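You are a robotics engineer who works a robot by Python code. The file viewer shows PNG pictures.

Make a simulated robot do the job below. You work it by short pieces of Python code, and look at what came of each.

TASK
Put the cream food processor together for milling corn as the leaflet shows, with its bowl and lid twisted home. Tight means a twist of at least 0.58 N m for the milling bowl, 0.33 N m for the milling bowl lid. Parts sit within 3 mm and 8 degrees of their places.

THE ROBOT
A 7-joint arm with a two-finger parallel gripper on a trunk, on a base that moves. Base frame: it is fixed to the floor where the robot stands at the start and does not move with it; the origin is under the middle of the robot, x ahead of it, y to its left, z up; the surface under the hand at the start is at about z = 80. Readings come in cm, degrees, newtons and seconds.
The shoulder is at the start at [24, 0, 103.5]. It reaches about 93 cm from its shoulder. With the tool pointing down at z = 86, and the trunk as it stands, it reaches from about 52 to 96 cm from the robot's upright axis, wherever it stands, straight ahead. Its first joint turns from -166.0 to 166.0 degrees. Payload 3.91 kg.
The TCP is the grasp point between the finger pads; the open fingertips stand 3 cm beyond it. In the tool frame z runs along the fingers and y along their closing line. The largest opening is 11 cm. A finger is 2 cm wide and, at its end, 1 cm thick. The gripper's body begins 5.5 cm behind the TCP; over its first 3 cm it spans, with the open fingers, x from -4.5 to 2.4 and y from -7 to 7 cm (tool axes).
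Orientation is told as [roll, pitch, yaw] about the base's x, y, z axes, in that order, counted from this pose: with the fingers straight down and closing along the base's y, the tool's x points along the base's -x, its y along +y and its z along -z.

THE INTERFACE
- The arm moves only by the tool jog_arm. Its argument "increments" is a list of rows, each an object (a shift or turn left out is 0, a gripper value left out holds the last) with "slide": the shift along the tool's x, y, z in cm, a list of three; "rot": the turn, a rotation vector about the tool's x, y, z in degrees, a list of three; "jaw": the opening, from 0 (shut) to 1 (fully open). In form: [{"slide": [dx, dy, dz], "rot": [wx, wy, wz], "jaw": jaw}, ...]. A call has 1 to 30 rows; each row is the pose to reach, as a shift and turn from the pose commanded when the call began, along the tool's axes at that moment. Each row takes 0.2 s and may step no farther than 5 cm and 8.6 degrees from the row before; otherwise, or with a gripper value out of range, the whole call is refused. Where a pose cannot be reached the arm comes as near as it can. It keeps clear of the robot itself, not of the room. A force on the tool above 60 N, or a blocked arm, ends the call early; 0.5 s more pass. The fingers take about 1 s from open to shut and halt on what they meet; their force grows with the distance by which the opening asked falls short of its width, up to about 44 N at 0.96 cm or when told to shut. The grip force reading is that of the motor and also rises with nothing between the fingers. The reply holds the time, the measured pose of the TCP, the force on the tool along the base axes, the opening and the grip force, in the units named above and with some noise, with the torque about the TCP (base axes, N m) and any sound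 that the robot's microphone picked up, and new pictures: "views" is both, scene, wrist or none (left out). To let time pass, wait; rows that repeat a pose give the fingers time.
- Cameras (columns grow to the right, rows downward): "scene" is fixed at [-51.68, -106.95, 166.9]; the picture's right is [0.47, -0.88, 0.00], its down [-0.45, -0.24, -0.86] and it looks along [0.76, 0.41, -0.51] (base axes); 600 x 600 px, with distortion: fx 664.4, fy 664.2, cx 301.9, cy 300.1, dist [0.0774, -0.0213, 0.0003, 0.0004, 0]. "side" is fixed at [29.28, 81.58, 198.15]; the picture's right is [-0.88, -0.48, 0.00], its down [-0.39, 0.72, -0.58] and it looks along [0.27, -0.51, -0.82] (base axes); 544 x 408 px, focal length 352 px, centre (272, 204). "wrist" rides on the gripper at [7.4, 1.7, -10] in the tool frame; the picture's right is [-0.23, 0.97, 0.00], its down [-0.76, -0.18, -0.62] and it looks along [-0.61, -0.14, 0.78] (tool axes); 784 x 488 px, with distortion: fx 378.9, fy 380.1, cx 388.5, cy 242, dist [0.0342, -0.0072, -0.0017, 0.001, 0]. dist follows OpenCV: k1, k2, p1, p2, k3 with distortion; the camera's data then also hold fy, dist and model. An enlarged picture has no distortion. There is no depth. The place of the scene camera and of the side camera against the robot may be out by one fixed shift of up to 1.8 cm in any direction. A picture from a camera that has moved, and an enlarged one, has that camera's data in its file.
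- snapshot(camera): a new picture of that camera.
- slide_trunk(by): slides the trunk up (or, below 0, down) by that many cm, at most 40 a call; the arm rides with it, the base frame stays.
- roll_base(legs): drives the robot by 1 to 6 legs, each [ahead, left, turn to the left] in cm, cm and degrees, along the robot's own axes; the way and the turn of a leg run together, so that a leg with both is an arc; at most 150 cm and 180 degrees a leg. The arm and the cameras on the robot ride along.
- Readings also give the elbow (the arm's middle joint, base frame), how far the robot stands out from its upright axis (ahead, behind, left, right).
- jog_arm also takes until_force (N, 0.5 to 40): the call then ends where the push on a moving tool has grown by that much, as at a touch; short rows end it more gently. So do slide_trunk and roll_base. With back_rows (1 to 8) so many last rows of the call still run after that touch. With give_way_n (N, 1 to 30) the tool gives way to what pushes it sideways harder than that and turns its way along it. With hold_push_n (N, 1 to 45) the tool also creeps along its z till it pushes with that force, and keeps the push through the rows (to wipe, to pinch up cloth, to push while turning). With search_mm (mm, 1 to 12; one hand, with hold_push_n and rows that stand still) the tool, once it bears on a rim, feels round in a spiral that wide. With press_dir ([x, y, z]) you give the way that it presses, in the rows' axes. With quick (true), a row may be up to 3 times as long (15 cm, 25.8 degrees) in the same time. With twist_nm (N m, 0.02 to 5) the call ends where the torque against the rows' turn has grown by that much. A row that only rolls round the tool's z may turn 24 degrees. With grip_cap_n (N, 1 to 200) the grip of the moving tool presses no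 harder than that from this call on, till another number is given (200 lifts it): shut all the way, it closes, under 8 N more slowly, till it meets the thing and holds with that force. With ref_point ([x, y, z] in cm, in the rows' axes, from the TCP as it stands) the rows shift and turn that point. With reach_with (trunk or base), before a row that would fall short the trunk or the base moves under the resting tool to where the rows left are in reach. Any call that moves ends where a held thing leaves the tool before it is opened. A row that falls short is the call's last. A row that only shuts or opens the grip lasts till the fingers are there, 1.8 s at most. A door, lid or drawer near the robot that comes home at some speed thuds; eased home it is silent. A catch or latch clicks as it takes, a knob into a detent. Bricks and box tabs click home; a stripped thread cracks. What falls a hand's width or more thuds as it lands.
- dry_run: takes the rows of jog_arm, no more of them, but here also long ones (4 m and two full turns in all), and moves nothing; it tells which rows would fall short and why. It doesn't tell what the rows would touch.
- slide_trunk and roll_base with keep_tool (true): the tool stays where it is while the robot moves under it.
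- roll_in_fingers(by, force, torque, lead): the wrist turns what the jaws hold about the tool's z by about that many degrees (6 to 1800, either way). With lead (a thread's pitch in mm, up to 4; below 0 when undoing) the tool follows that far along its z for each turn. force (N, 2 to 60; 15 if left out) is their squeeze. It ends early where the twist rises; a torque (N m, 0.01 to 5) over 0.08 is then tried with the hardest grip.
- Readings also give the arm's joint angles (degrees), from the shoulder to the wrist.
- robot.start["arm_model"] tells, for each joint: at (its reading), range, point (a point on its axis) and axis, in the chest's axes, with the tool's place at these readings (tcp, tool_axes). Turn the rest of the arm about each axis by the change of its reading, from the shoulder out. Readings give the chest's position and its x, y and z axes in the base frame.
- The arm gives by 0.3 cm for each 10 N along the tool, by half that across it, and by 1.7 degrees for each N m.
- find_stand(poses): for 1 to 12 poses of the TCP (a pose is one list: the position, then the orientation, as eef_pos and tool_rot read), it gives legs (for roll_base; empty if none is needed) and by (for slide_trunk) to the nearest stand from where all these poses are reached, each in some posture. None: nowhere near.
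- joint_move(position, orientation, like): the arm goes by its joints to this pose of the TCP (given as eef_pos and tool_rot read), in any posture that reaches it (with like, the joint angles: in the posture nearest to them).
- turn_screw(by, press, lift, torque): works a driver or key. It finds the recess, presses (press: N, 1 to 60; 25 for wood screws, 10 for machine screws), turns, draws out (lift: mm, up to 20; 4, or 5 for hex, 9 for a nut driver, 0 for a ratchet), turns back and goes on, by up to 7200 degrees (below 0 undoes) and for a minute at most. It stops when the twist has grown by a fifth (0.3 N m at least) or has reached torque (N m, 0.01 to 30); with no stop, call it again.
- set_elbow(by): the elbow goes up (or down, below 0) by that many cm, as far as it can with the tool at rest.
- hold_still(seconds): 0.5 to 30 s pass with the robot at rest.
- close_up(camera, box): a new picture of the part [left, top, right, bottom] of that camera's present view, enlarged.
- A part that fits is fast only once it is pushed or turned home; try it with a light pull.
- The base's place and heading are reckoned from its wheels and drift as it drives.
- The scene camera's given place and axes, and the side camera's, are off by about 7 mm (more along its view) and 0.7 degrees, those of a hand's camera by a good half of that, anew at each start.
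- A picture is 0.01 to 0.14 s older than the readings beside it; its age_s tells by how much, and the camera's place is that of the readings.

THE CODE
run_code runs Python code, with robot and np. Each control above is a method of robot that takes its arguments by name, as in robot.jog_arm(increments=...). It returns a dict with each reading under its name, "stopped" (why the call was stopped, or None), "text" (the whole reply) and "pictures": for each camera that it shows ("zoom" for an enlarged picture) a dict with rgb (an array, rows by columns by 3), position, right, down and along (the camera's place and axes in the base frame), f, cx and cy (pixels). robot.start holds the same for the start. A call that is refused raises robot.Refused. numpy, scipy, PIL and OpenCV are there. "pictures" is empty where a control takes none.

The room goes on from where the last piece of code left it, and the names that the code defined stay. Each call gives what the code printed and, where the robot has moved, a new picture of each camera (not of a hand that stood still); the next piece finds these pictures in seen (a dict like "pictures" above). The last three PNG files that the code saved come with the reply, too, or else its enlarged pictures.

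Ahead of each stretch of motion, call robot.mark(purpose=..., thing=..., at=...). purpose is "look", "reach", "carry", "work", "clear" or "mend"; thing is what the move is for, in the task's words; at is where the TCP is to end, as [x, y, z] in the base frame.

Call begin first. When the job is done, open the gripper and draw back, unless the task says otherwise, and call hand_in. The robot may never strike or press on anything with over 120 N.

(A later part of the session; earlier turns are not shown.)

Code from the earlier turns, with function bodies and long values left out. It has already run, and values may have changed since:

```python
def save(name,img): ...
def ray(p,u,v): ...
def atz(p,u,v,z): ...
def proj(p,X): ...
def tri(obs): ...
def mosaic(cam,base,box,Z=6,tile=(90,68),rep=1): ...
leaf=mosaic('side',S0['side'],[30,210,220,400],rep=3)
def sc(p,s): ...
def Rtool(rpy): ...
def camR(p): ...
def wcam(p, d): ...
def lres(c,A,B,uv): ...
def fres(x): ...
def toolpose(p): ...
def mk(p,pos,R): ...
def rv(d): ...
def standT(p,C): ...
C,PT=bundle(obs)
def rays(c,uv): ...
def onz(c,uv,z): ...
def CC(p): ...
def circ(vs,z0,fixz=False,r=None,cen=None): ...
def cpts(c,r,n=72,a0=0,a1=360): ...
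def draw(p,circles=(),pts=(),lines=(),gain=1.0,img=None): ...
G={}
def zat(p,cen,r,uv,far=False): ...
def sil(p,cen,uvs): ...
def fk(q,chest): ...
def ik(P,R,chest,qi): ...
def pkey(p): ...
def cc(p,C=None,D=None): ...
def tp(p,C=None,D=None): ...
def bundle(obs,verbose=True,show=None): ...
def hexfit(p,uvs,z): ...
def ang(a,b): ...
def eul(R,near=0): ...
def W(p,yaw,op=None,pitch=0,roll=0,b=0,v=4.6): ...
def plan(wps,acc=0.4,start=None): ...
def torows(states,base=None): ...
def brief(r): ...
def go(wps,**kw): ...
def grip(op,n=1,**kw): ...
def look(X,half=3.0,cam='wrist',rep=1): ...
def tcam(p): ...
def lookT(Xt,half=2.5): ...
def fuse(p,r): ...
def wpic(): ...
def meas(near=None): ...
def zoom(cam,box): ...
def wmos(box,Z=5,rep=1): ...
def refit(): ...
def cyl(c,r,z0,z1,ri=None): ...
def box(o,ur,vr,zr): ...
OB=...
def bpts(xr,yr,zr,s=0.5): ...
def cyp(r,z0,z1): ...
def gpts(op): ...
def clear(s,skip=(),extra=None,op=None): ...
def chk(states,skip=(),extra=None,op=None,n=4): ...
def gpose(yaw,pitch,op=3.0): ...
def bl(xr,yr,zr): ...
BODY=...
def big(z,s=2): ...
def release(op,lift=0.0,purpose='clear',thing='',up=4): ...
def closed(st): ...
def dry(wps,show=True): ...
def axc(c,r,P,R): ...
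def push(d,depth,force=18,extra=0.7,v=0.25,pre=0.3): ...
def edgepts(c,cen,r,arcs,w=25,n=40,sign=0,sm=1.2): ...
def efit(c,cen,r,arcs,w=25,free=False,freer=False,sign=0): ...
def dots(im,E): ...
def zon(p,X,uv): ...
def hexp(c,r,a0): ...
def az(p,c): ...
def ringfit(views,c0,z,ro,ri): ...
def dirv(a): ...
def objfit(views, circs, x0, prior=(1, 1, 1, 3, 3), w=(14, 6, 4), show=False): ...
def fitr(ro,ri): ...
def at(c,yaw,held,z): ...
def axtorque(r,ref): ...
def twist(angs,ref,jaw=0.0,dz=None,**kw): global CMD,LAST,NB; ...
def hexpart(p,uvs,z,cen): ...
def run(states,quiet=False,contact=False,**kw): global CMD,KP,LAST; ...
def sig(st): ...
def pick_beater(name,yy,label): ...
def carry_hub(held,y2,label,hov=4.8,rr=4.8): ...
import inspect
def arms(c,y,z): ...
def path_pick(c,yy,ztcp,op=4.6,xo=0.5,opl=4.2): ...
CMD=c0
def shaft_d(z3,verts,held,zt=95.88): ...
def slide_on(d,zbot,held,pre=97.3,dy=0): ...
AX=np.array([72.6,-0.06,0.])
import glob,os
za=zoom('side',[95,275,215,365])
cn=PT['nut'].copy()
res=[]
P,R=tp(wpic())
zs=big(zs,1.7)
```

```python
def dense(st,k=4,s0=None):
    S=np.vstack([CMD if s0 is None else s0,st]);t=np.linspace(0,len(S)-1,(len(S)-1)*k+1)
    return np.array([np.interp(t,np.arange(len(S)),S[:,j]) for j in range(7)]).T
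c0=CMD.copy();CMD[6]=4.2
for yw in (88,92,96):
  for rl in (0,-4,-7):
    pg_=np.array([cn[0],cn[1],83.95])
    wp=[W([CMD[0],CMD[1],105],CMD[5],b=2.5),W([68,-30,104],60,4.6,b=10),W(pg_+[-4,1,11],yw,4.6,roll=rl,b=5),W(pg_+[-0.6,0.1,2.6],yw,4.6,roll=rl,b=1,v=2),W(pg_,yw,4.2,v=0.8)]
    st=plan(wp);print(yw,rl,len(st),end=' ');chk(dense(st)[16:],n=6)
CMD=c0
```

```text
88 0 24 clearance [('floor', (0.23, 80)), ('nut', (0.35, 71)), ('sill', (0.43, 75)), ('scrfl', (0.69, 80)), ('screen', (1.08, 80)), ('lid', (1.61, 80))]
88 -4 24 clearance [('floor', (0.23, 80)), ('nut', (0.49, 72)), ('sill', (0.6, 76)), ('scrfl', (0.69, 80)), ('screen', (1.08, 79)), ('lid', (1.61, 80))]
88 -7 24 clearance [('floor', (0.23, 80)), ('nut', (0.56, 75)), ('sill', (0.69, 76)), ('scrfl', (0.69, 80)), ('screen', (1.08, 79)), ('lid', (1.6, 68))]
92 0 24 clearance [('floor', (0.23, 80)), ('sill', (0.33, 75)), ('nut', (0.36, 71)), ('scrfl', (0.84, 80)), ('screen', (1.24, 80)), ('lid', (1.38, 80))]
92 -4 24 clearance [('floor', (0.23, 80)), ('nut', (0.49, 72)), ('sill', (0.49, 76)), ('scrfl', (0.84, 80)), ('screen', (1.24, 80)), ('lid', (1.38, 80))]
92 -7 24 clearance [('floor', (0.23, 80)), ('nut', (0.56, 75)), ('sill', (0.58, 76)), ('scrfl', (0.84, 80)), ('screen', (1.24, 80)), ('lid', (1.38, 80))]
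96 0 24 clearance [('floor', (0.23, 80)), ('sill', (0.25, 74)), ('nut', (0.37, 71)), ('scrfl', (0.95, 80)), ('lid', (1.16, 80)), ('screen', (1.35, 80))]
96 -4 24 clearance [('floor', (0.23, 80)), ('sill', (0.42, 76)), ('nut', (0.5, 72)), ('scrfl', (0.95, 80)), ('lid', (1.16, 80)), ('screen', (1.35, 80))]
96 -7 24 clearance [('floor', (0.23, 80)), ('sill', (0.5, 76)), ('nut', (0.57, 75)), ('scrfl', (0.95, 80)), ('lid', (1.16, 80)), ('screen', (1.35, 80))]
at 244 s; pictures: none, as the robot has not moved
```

```python
release(4.2,0.03,thing='third beater',up=7)
yw=90;pg_=np.array([cn[0]-0.5,cn[1]+0.05,83.98])
wp=[W([CMD[0],CMD[1],104.5],CMD[5],b=2.0),W([68,-28,104],55,4.8,b=12),W(pg_+[-4,1,13],yw,5.2,roll=-4,b=5),W(pg_+[-1.6,0.3,5.0],yw,5.2,roll=-5,v=2.5)]
st=dry(wp);chk(dense(st)[8:],n=6);print(sig(st))
robot.mark(purpose='reach',thing='green cap nut',at=list(pg_))
r=run(st)
P,R=tp(wpic())
z=big(look(cn,3.5),1.5);save('a.png',draw(z,lines=[cpts(cn,1.41),cpts([cn[0],cn[1],80.72],1.41)],gain=1.4))
zs=big(look(P+[0,0,7],14,'scene',rep=2),1.7)
save('b.png',draw(zs,pts=list(P+BODY[::5]@R.T),gain=1.2))
```

```text
19 every row is in reach
clearance [('scrfl', (2.51, 68)), ('bowl', (2.74, 2)), ('sill', (2.76, 68)), ('screen', (2.91, 68)), ('shaft', (3.19, 0)), ('lid', (3.37, 68))]
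[0.14 0.13 0.14 0.05 0.08 0.05]
time: 249.8 | eef_pos: [74.28, -57.54, 88.87] | tool_rot: [-5.0, -0.2, 89.9] | ft_force: [0.1, 0.4, -0.7] | moment: [-0.03, -0.01, 0.01] | opening: 5.24 | grip_force: 0.1 | joint angles: [-17.7, 98.3, 102.9, 88.6, 86.0, 75.9, 19.9] | elbow: [56.45, -26.16, 116.54] | joints allow a turn about the tool's z of: [150.0, -190.0]
   rows 19 meas [ 74.29 -57.55  88.89  -5.    -0.17  89.91] meas-cmd [-0.03  0.08 -0.09  0.   -0.17 -0.09]
at 250 s; pictures: scene, wrist, side, a.png, b.png
```

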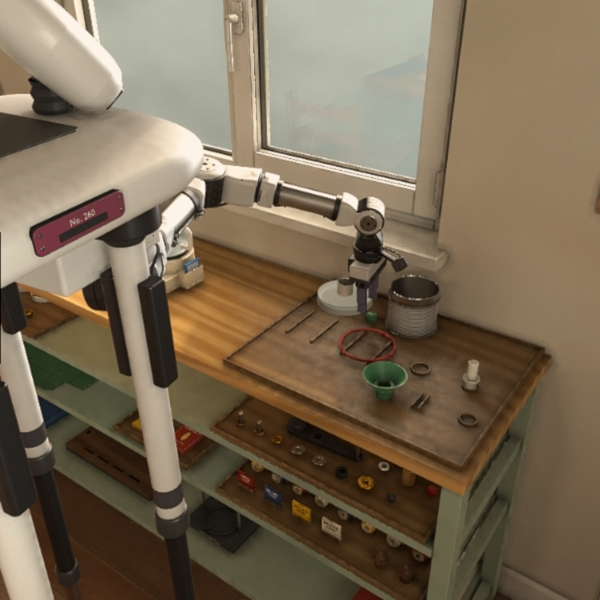

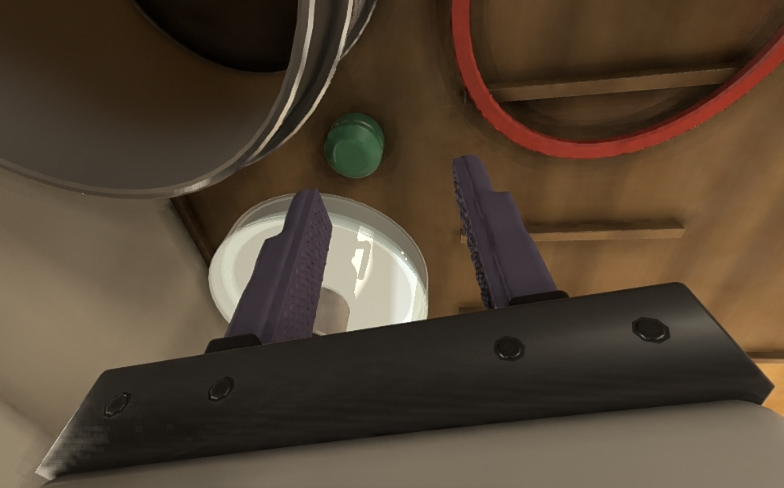

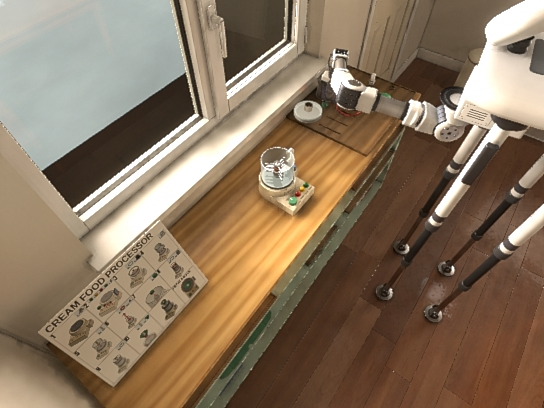

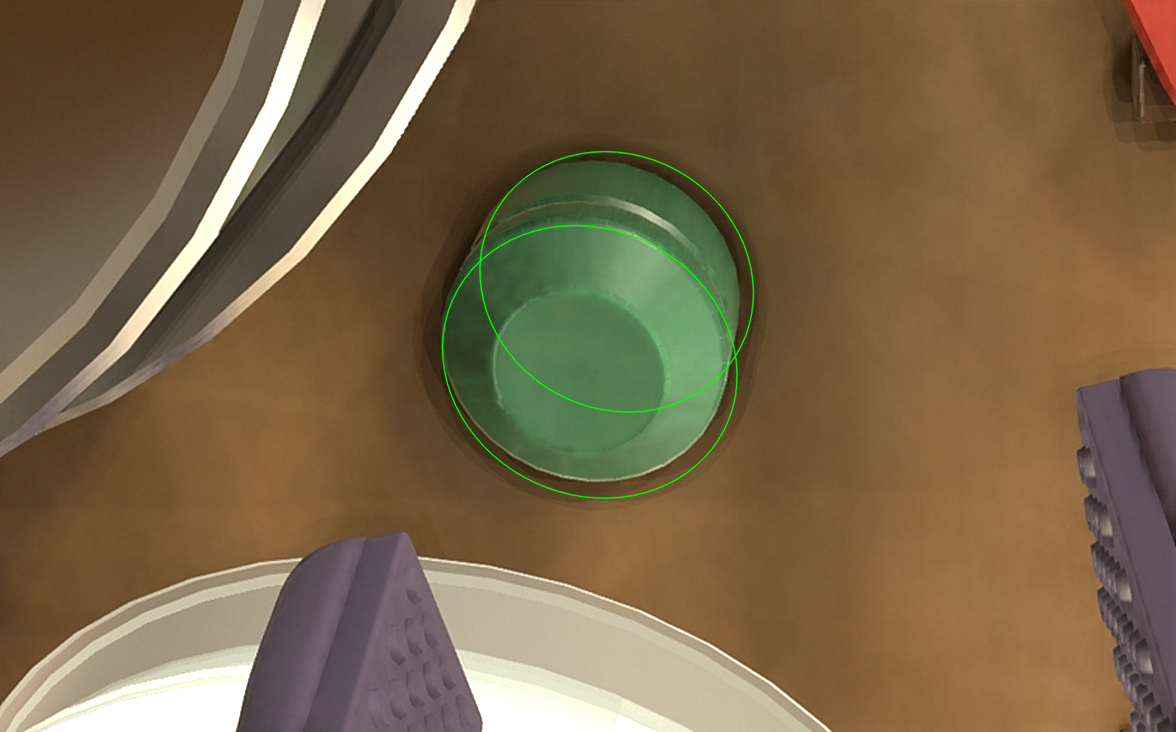

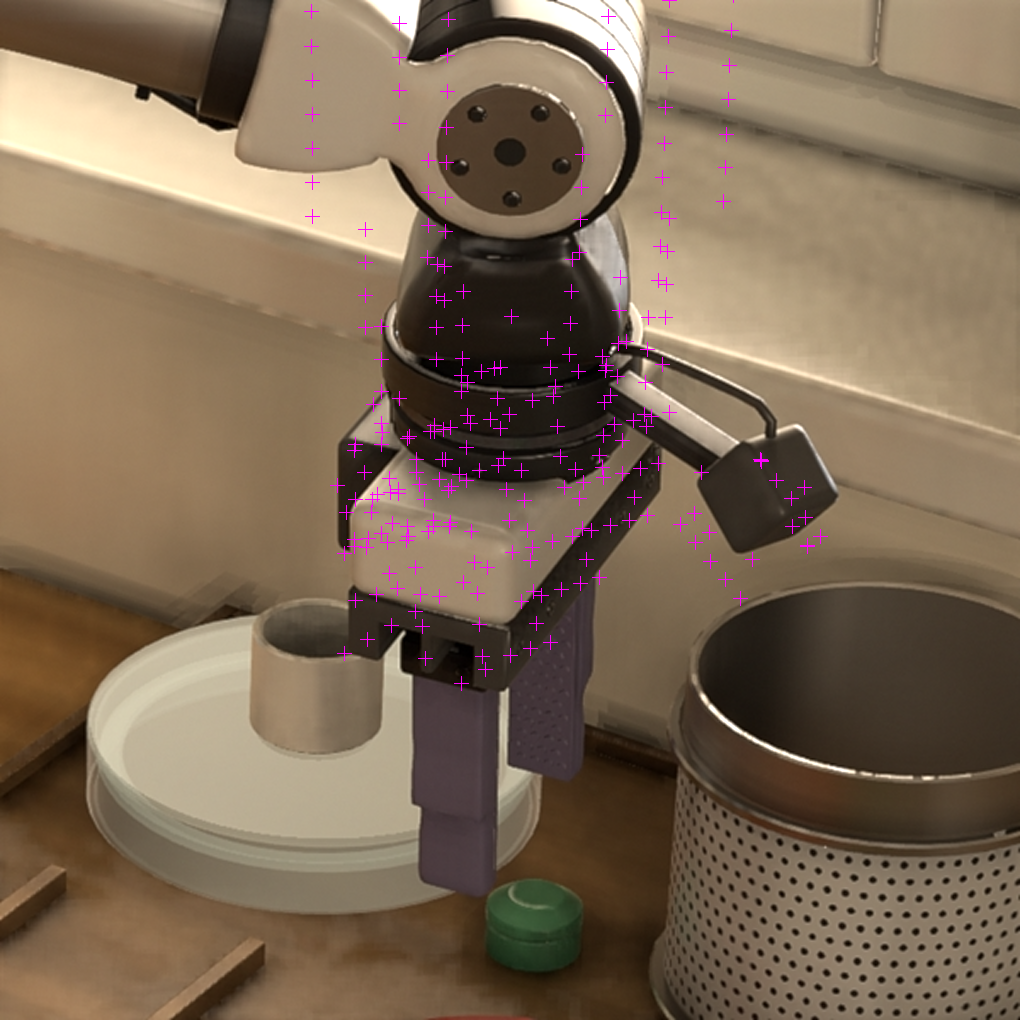

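```python
WN=wpic();ZS_n=zs
c=onz(cc(z),[(579,372)],82.55)[0];print(c, CMD[:3]-P)
pg_=np.array([c[0]-0.45,c[1],83.95])
wp=[W(pg_+[-0.45,0.05,2.4],yw,5.2,roll=-4,b=1,v=1.5),W(pg_,yw,4.8,v=0.8)]
st=dry(wp);chk(dense(st),n=6)
robot.mark(purpose='reach',thing='green cap nut',at=list(pg_))
r=run(st,until_force=6)
if not r['stopped']:
    r=grip(0)
    z=big(lookT([0,0,2.3],2.5),1.7)
    save('a.png',draw(tcam(z),lines=[cpts([0,0,1.4],0.8),cpts([0,0,3.23],1.35),cpts([0,0,1.9],1.35)],gain=1.4))
```

```text
[ 76.52 -57.97  82.55] [ 0.01 -0.02  0.02]
6 every row is in reach
clearance [('floor', (0.23, 24)), ('nut', (0.51, 15)), ('scrfl', (0.78, 24)), ('sill', (0.85, 20)), ('screen', (1.17, 23)), ('lid', (1.49, 24))]
time: 252.4 | eef_pos: [75.94, -58.01, 83.92] | tool_rot: [0.1, 0.1, 89.9] | ft_force: [-0.5, -0.6, 0.8] | moment: [0.01, 0.02, 0.01] | opening: 4.8 | grip_force: 0.0 | joint angles: [-14.0, 92.5, 104.9, 78.5, 84.3, 75.9, 26.5] | elbow: [57.38, -28.22, 112.97] | joints allow a turn about the tool's z of: [140.0, -200.0]
   rows 6 meas [ 75.93 -57.99  83.92   0.13   0.06  89.88] meas-cmd [-0.14 -0.03 -0.03  0.13  0.06 -0.12]
time: 253.5 | eef_pos: [75.94, -58.02, 83.94] | tool_rot: [0.1, 0.1, 89.9] | ft_force: [0.2, -0.6, 0.3] | mean force: [0.0, 0.07, -0.05] | moment: [-0.01, 0.0, -0.02] | opening: 2.68 | grip_force: 43.5 | joint angles: [-14.0, 92.5, 104.9, 78.5, 84.3, 75.9, 26.6] | elbow: [57.38, -28.22, 112.97] | joints allow a turn about the tool's z of: [140.0, -200.0]
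   rows 1 meas [ 75.93 -58.    83.95   0.14   0.07  89.87] meas-cmd [-0.08 -0.03  0.01  0.12  0.07 -0.12]
at 254 s; pictures: scene, wrist, side, a.png
```

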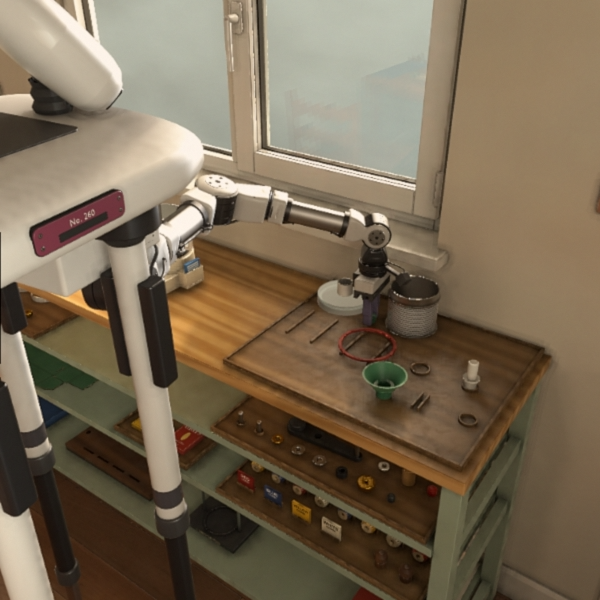

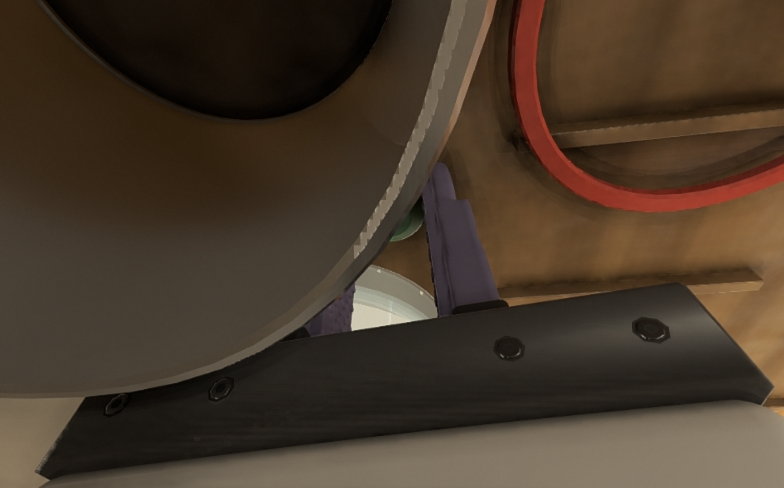

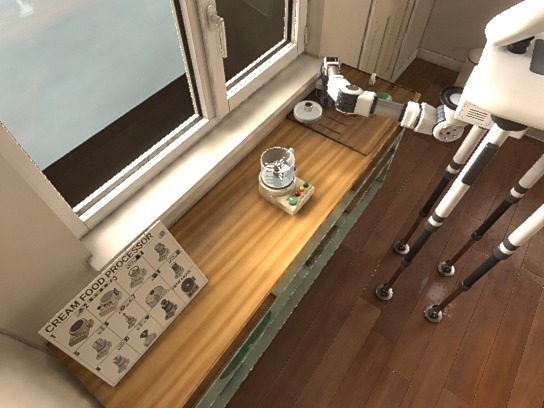

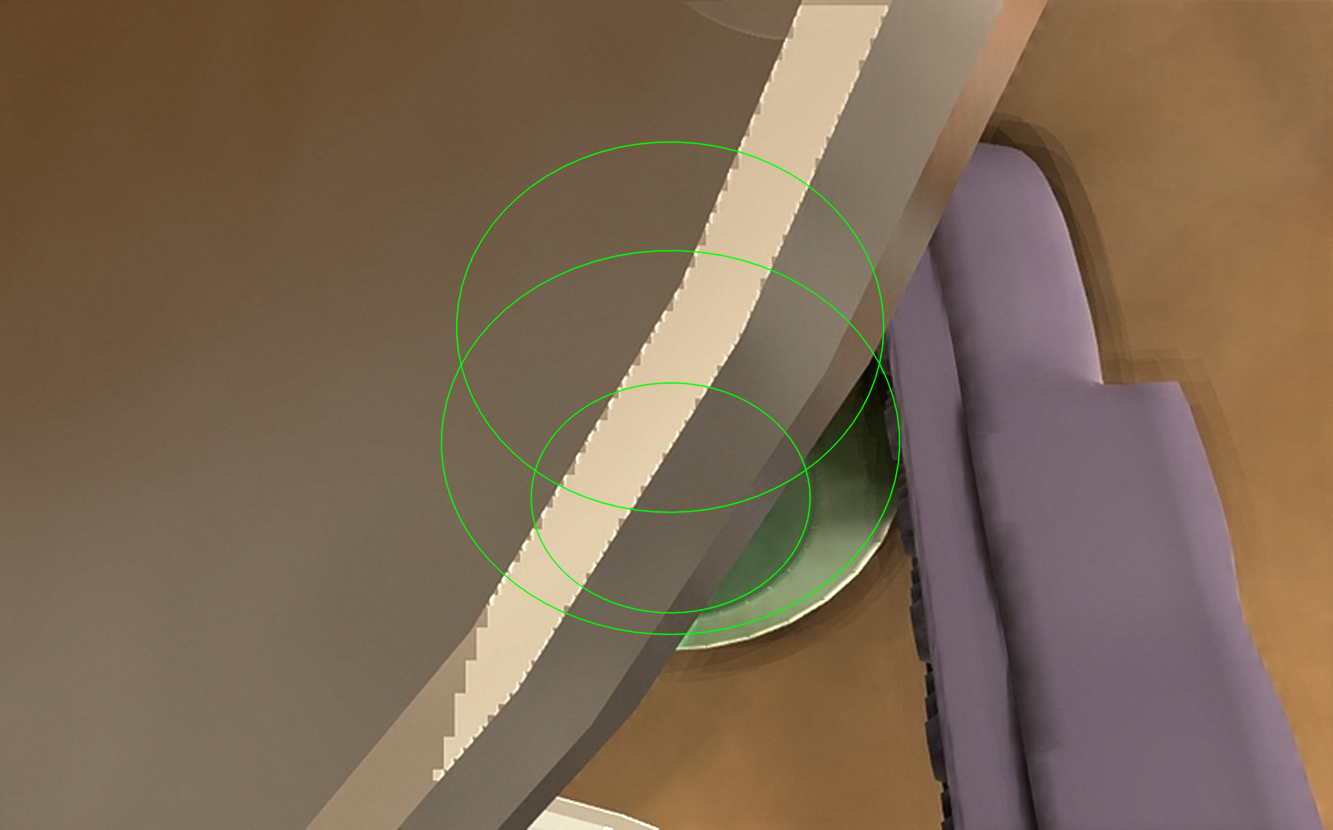

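```python
WN2=wpic()
held=np.array([-0.03,0,3.23]);del OB['nut']
OB['shaft']=cyl(AX,1.6,89,96.9)
ph=at(AX,yw,held,96.85+4.6);HP=cpts(held,1.4,16)
wp=[W(CMD[:3]+[-1.4,0.2,1.8],yw,0,b=0.8,v=2),W(CMD[:3]+[-4.5,1.5,15],yw,b=7),W([ph[0]-1.5,ph[1]-14,ph[2]+1.5],yw,b=8),W(ph,yw,v=3)]
st=dry(wp);chk(dense(st)[1:],n=6,op=2.7,extra=HP)
robot.mark(purpose='carry',thing='green cap nut',at=list(at(AX,yw,held,95.9)))
r=run(st)
z3=big(lookT([0,0,5.8],3.0),1.7);P,R=tp(z3)
save('a.png',draw(z3,lines=[hexp(AX+[0,0,95.85],.91,-7.7),cpts(AX+[0,0,96.8],.27),cpts(AX+[0,0,95.9],1.58),axc(held,1.35,P,R),axc([-.03,0,1.4],.8,P,R),axc([-.03,0,1.8],1.35,P,R)],gain=1.0))
```

```text
20 every row is in reach
clearance [('floor', (0.28, 0)), ('scrfl', (0.87, 0)), ('sill', (1.09, 0)), ('screen', (1.19, 0)), ('lid', (1.86, 0)), ('rring', (1.89, 4))]
time: 258.0 | eef_pos: [72.52, -0.19, 104.85] | tool_rot: [0.2, 0.1, 89.8] | ft_force: [-0.3, -0.6, 0.4] | moment: [-0.01, 0.04, -0.01] | opening: 2.68 | grip_force: 44.1 | joint angles: [-70.2, 103.6, 88.1, 71.9, 77.5, 96.1, 87.4] | elbow: [36.73, -1.91, 121.0] | joints allow a turn about the tool's z of: [80.0, -260.0]
   rows 20 meas [ 72.54  -0.16 104.84   0.17   0.08  89.8 ] meas-cmd [-0.06 -0.07  0.16  0.17  0.08 -0.2 ]
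at 258 s; pictures: scene, wrist, side, a.png
```

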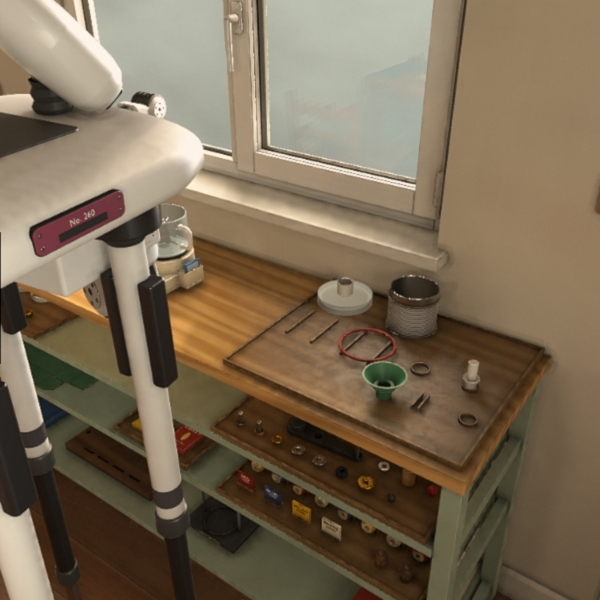

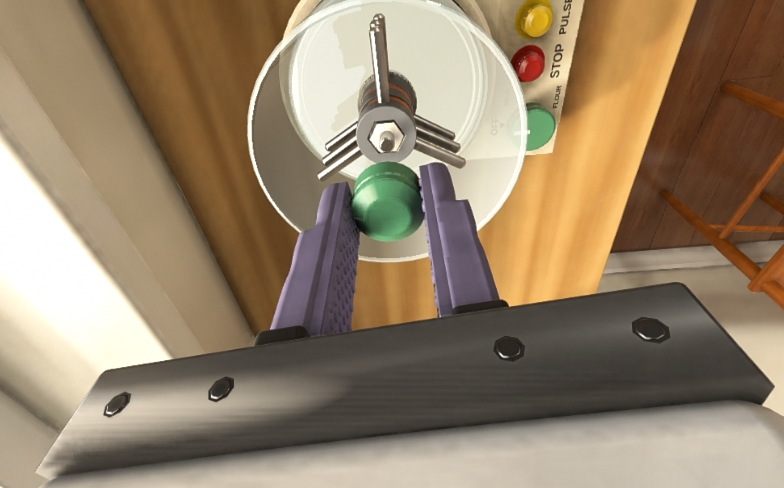

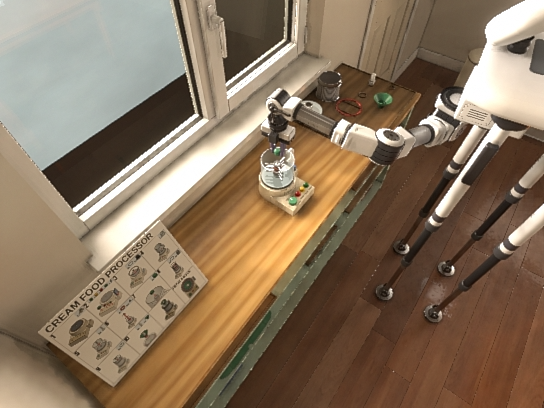

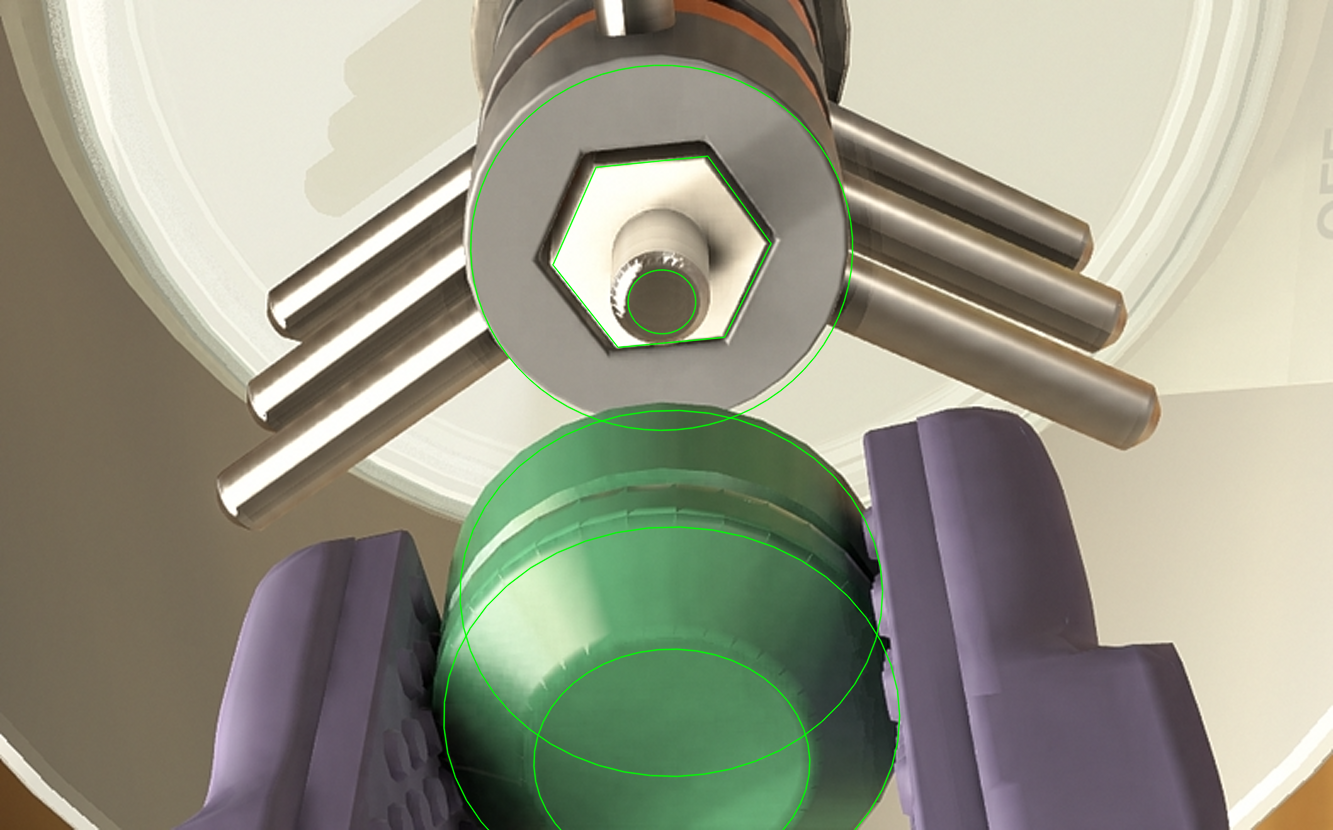

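```python
z=big(lookT([0,0,2.2],2.2),1.7)
save('a.png',draw(tcam(z),lines=[cpts([0,-.01,1.4],0.84),cpts([0,-.01,3.23],1.39),cpts([0,-.01,1.85],1.39)],gain=1.2))
held=np.array([0,-0.01,3.23])
d,h=shaft_d(z3,[(595,165),(707,156),(769,242),(723,337),(617,347),(552,264)],held,zt=95.85);print(d,CMD)
```

```text
tool-frame hex (array([ -0.07,  -0.09, -22.43,   0.91]), 0.005)
[0.08 0.07] [ 72.58  -0.12 104.74   0.02  -0.02  90.     0.  ]
at 258 s; pictures: a.png
```

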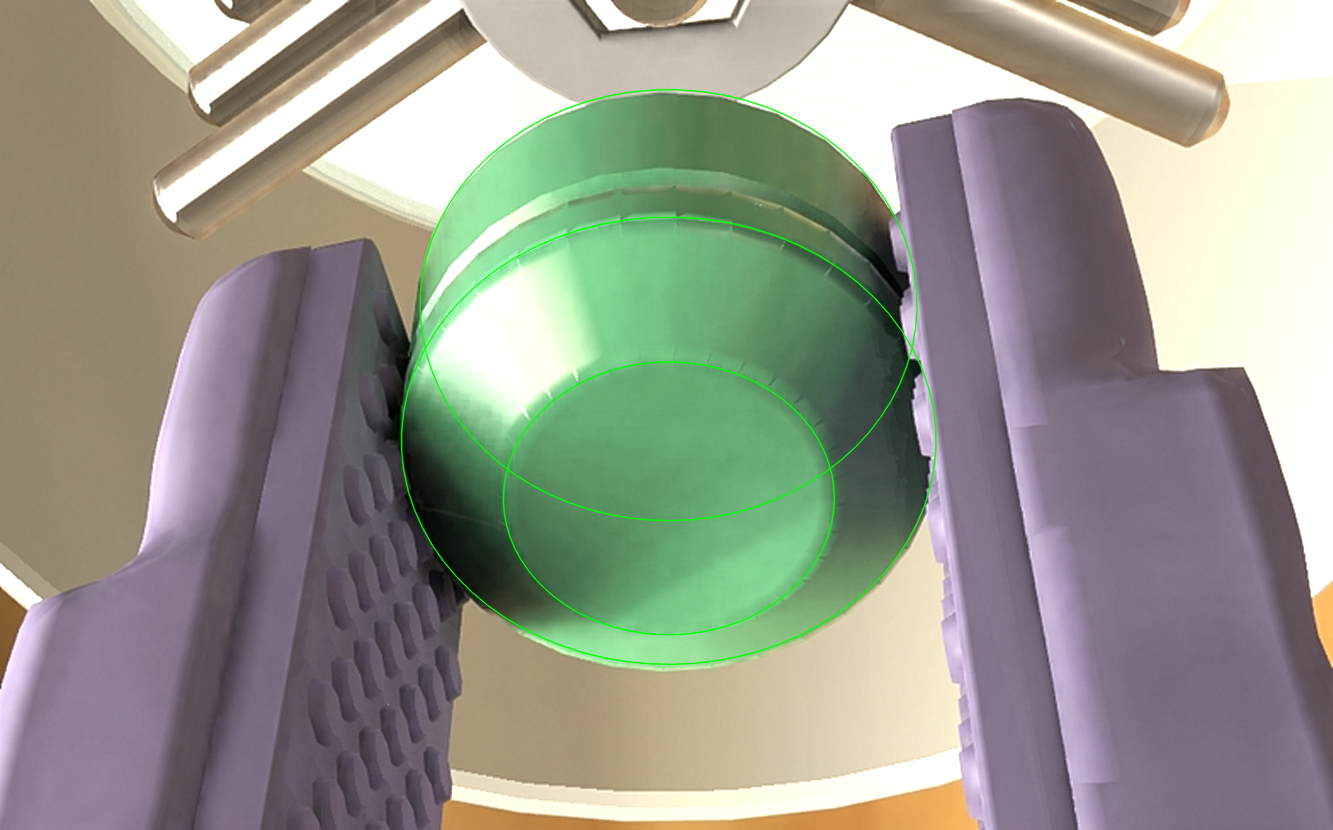

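```python
hb=CMD[2]-3.22
robot.mark(purpose='work',thing='green cap nut',at=list(CMD[:3]+[d[0],d[1],95.88-hb]))
r=push(np.array([d[0],d[1],96.8-hb]),0.93,force=18,extra=0.8)
P,R=tp(wpic());print('bottom',P+R@np.array(held));print(r['text'][-400:])
z=big(lookT([0,0,2.8],2.8),1.7)
save('a.png',draw(tcam(z),lines=[cpts([0,-.01,1.4],0.84),cpts([0,-.01,3.23],1.39),cpts([0,-.01,3.23],1.58),cpts([0,-.01,4.48],1.58)],gain=1.2))
```

```text
time: 261.7 | eef_pos: [72.65, -0.05, 99.09] | tool_rot: [-0.1, -0.1, 90.0] | ft_force: [-0.5, 0.9, 15.1] | moment: [0.06, 0.06, 0.0] | opening: 2.68 | grip_force: 43.8 | joint angles: [-70.8, 99.4, 91.2, 74.6, 80.7, 91.4, 86.2] | elbow: [36.41, -1.32, 118.01] | joints allow a turn about the tool's z of: [80.0, -270.0] | heard: snap
   rows 12 meas [72.65 -0.04 99.1  -0.12 -0.06 89.88] meas-cmd [-0.01  0.01  0.81 -0.14 -0.04 -0.13]
bottom [72.66 -0.04 95.87]
t angles: [-70.8, 99.4, 91.2, 74.6, 80.7, 91.4, 86.2]
elbow: [36.41, -1.32, 118.01]
joints allow a turn about the tool's z of: [80.0, -270.0]
trunk travel left (down, up): [-63.7, 4.5]
robot x, y, heading: [-2.4, -33.25, -0.2]
stands out: [80.6, 34.0, 40.3, 34.0]
chest position: [11.32, -33.42, 112.15]
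chest axes: [[1.0, -0.0021, 0.0013], [0.0021, 1.0, 0.0005], [-0.0013, -0.0005, 1.0]]
heard: snap
at 262 s; pictures: scene, wrist, side, a.png
```

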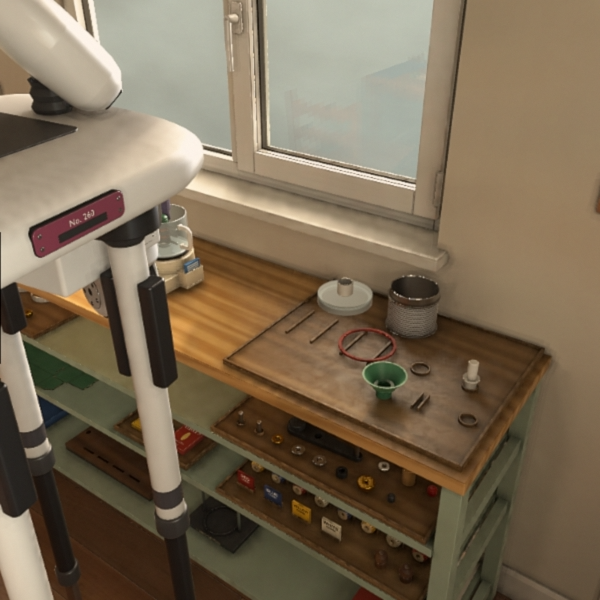

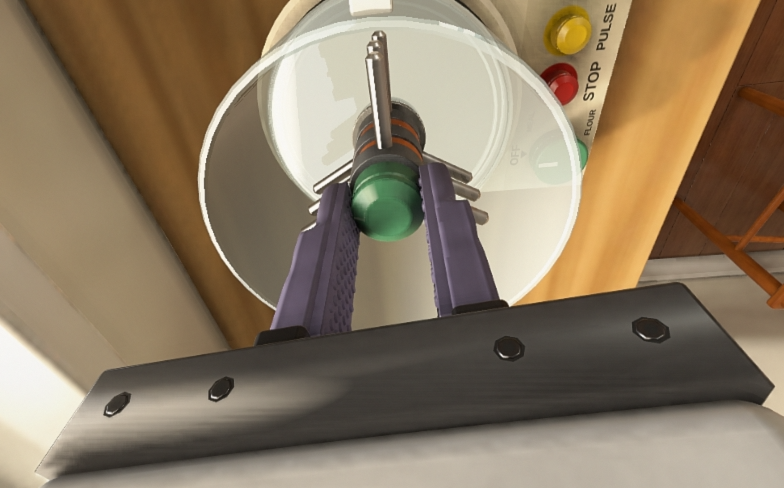

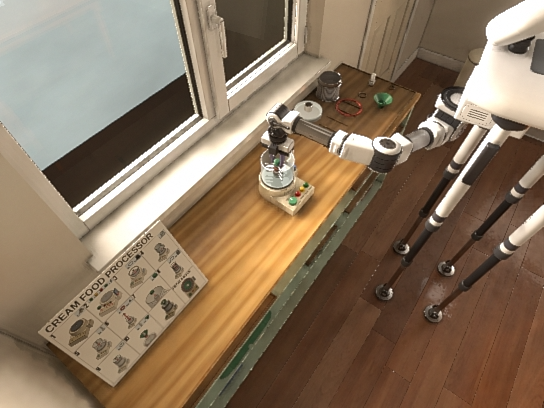

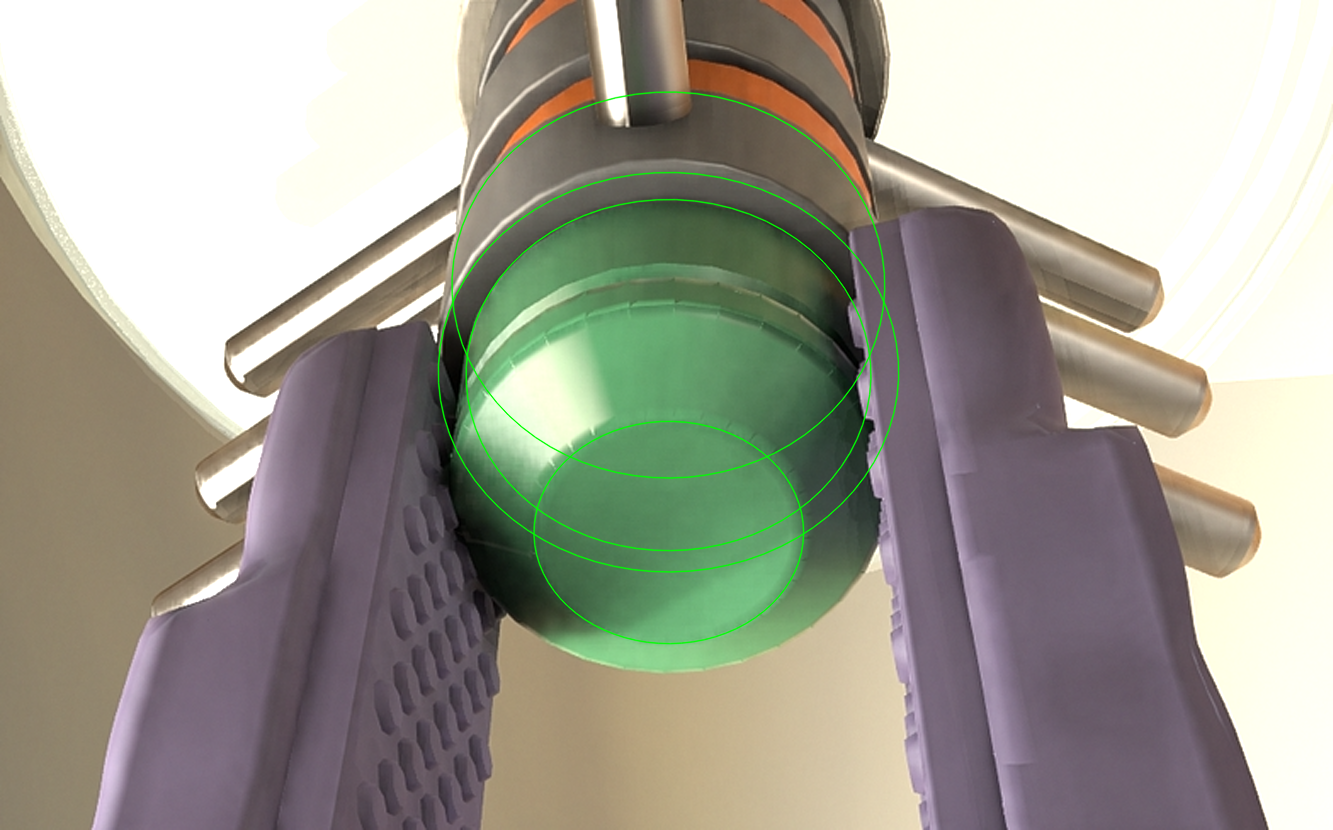

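```python
cs=G['scrTop'];print(cs,{k:np.round(v,2) for k,v in G.items()})
zs=big(look([cs[0],cs[1],86],8,'scene',rep=3),2.0)
save('a.png',draw(zs,circles=[[cs[0],cs[1],91.1,5.66],[cs[0],cs[1],89.3,6.1],[cs[0],cs[1],80.8,6.1]],gain=1.4))
save('b.png',draw(WN,circles=[[cs[0],cs[1],91.1,5.66],[cs[0],cs[1],89.3,6.1],[cs[0],cs[1],80.8,6.1],[*G['rringO'][:2],82,6.5],[*G['rringO'][:2],82,5.75]],gain=1.5))
print(type(leaf))
```

```text
Traceback (most recent call last):
  File "code107", line 1, in <module>
    cs=G['scrTop'];print(cs,{k:np.round(v,2) for k,v in G.items()})
                               ~~~~~~~~^^^^^
ValueError: setting an array element with a sequence. The requested array has an inhomogeneous shape after 1 dimensions. The detected shape was (2,) + inhomogeneous part.
at 262 s; pictures: none, as the robot has not moved
```

View /workspace/leaf.png

```text
The path /workspace/leaf.png does not exist. Please provide a valid path.
```

```python
print(G['scrTop'],G['rringO'],G['tube'],G['hopTop'],list(G))
cs=np.array(G['scrTop'][0][:3]) if isinstance(G['scrTop'],tuple) else np.array(G['scrTop'][:3])
cr=np.array(G['rringO'][0][:3]) if isinstance(G['rringO'],tuple) else np.array(G['rringO'][:3])
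zs=big(look([cs[0],cs[1],86],8,'scene',rep=3),2.0)
save('a.png',draw(zs,circles=[[cs[0],cs[1],91.1,5.66],[cs[0],cs[1],89.3,6.1],[cs[0],cs[1],80.8,6.1]],gain=1.4))
save('b.png',draw(big(WN,1.5) if 'dist' not in WN else WN,circles=[[cs[0],cs[1],91.1,5.66],[cs[0],cs[1],89.3,6.1],[cs[0],cs[1],80.8,6.1],[*cr[:2],82,6.5],[*cr[:2],82,5.75]],gain=1.5))
from PIL import Image
im=np.array(Image.open('leaf.png').convert('RGB'));print(im.shape);save('c.png',im)
```

```text
(array([ 78.56, -67.23,  91.1 ,   5.65]), np.float64(0.06005623980010882)) (array([ 64.77, -61.83,  82.05,   6.48]), np.float64(0.018155834924122868)) (array([ 81.26, -48.74,  86.57,   1.93]), np.float64(0.06510934047394948)) (array([ 51.06, -71.22,  85.85,   4.49]), np.float64(0.008779362497940573)) ['disc', 'bringO', 'bringI', 'rringO', 'rringI', 'scrTop', 'bowlTop', 'lidTop', 'tube', 'hopTop']
(1140, 1140, 3)
at 262 s; pictures: a.png, b.png, c.png
```

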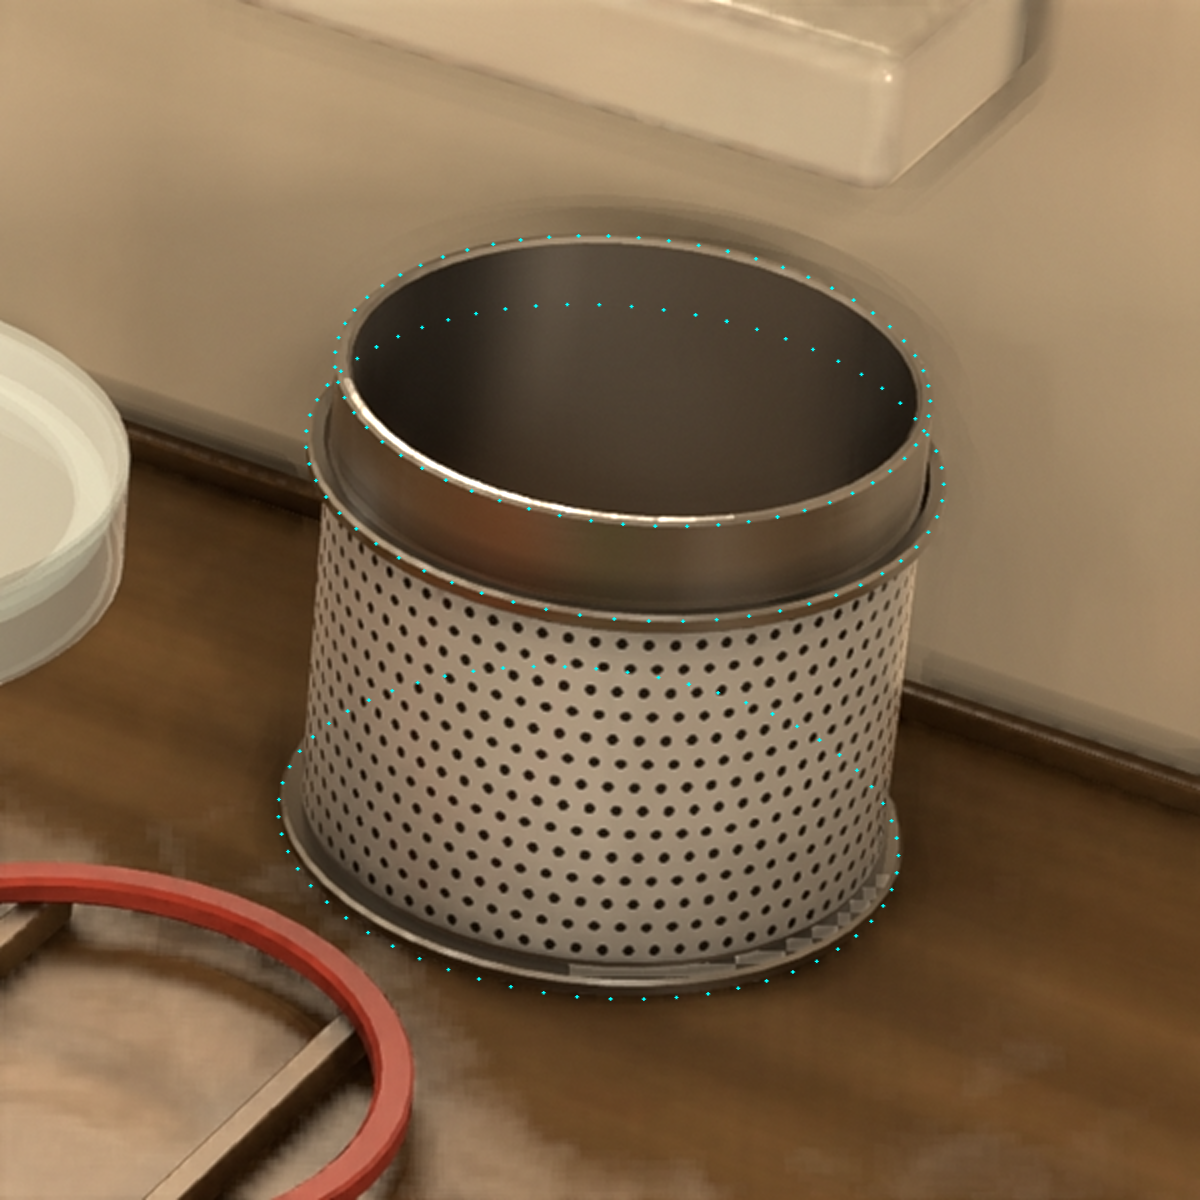

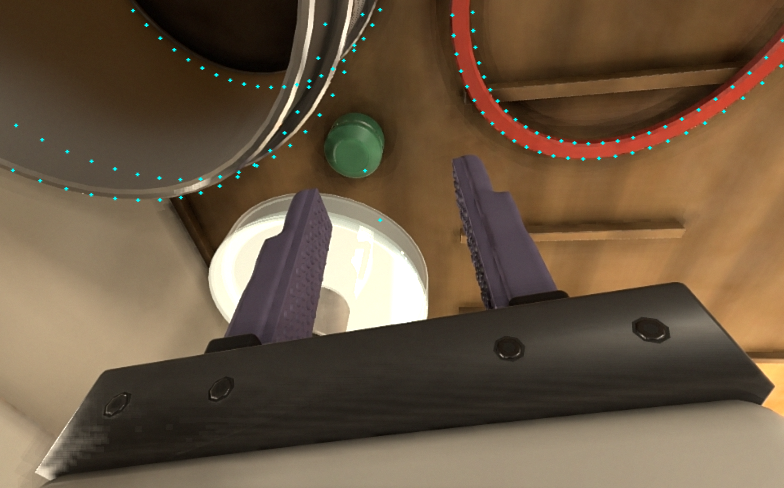

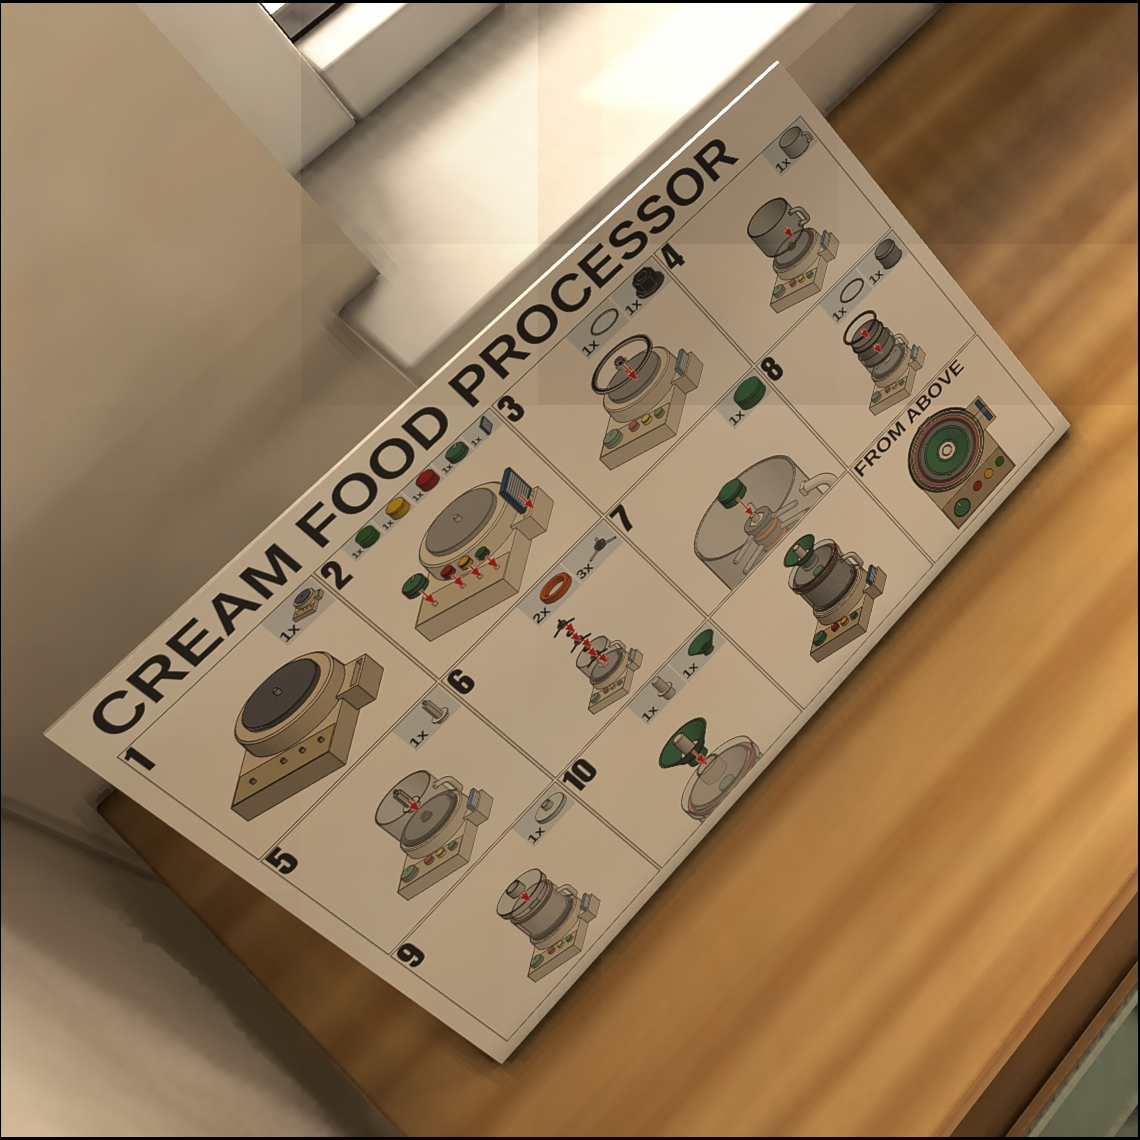

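```python
OB['shaft']=cyl(AX,1.6,89,97.7)
release(3.8,0.72,thing='green cap nut',up=6)
yw=90;pg_=np.r_[cs[:2]+5.53*dirv(180)[:2],92.92]
wp=[W([CMD[0],CMD[1],104.5],CMD[5],b=2.0),W([70.5,-50,105],yw,3.2,b=12),W(pg_+[-0.3,0,7],yw,3.0,b=4),W(pg_+[0,0,2],yw,3.0,b=1,v=2.2),W(pg_,yw,2.4,v=1.0)]
st=dry(wp);chk(dense(st)[8:],n=6,skip=('screen','scrfl'));print(sig(st))
robot.mark(purpose='reach',thing='perforated screen',at=list(pg_))
r=run(st)
P,R=tp(wpic());w=wpic()
save('a.png',draw(w,circles=[[cs[0],cs[1],91.1,5.66],[cs[0],cs[1],89.3,6.1],[cs[0],cs[1],80.8,6.1]],gain=1.4))
zs=big(look(P+[2,0,-3],7,'scene',rep=2),1.7)
save('b.png',draw(zs,gain=1.3))
```

```text
22 every row is in reach
clearance [('sill', (2.37, 80)), ('shaft', (3.09, 0)), ('bowl', (3.24, 3)), ('handle', (4.56, 5)), ('wall2', (7.89, 80)), ('rring', (7.97, 80))]
[0.06 0.05 0.06 0.04 0.06 0.04]
time: 267.5 | eef_pos: [73.04, -67.26, 92.99] | tool_rot: [-0.1, 0.0, 90.1] | ft_force: [0.1, -0.3, -0.7] | moment: [0.0, 0.03, 0.0] | opening: 2.38 | grip_force: 0.0 | joint angles: [-3.4, 99.2, 100.3, 74.6, 78.6, 82.7, 20.2] | elbow: [57.26, -34.74, 117.27] | joints allow a turn about the tool's z of: [150.0, -210.0]
   rows 22 meas [ 73.02 -67.25  92.96  -0.16   0.02  90.13] meas-cmd [-0.01 -0.02  0.04 -0.16  0.02  0.13]
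at 267 s; pictures: scene, wrist, side, a.png, b.png
```

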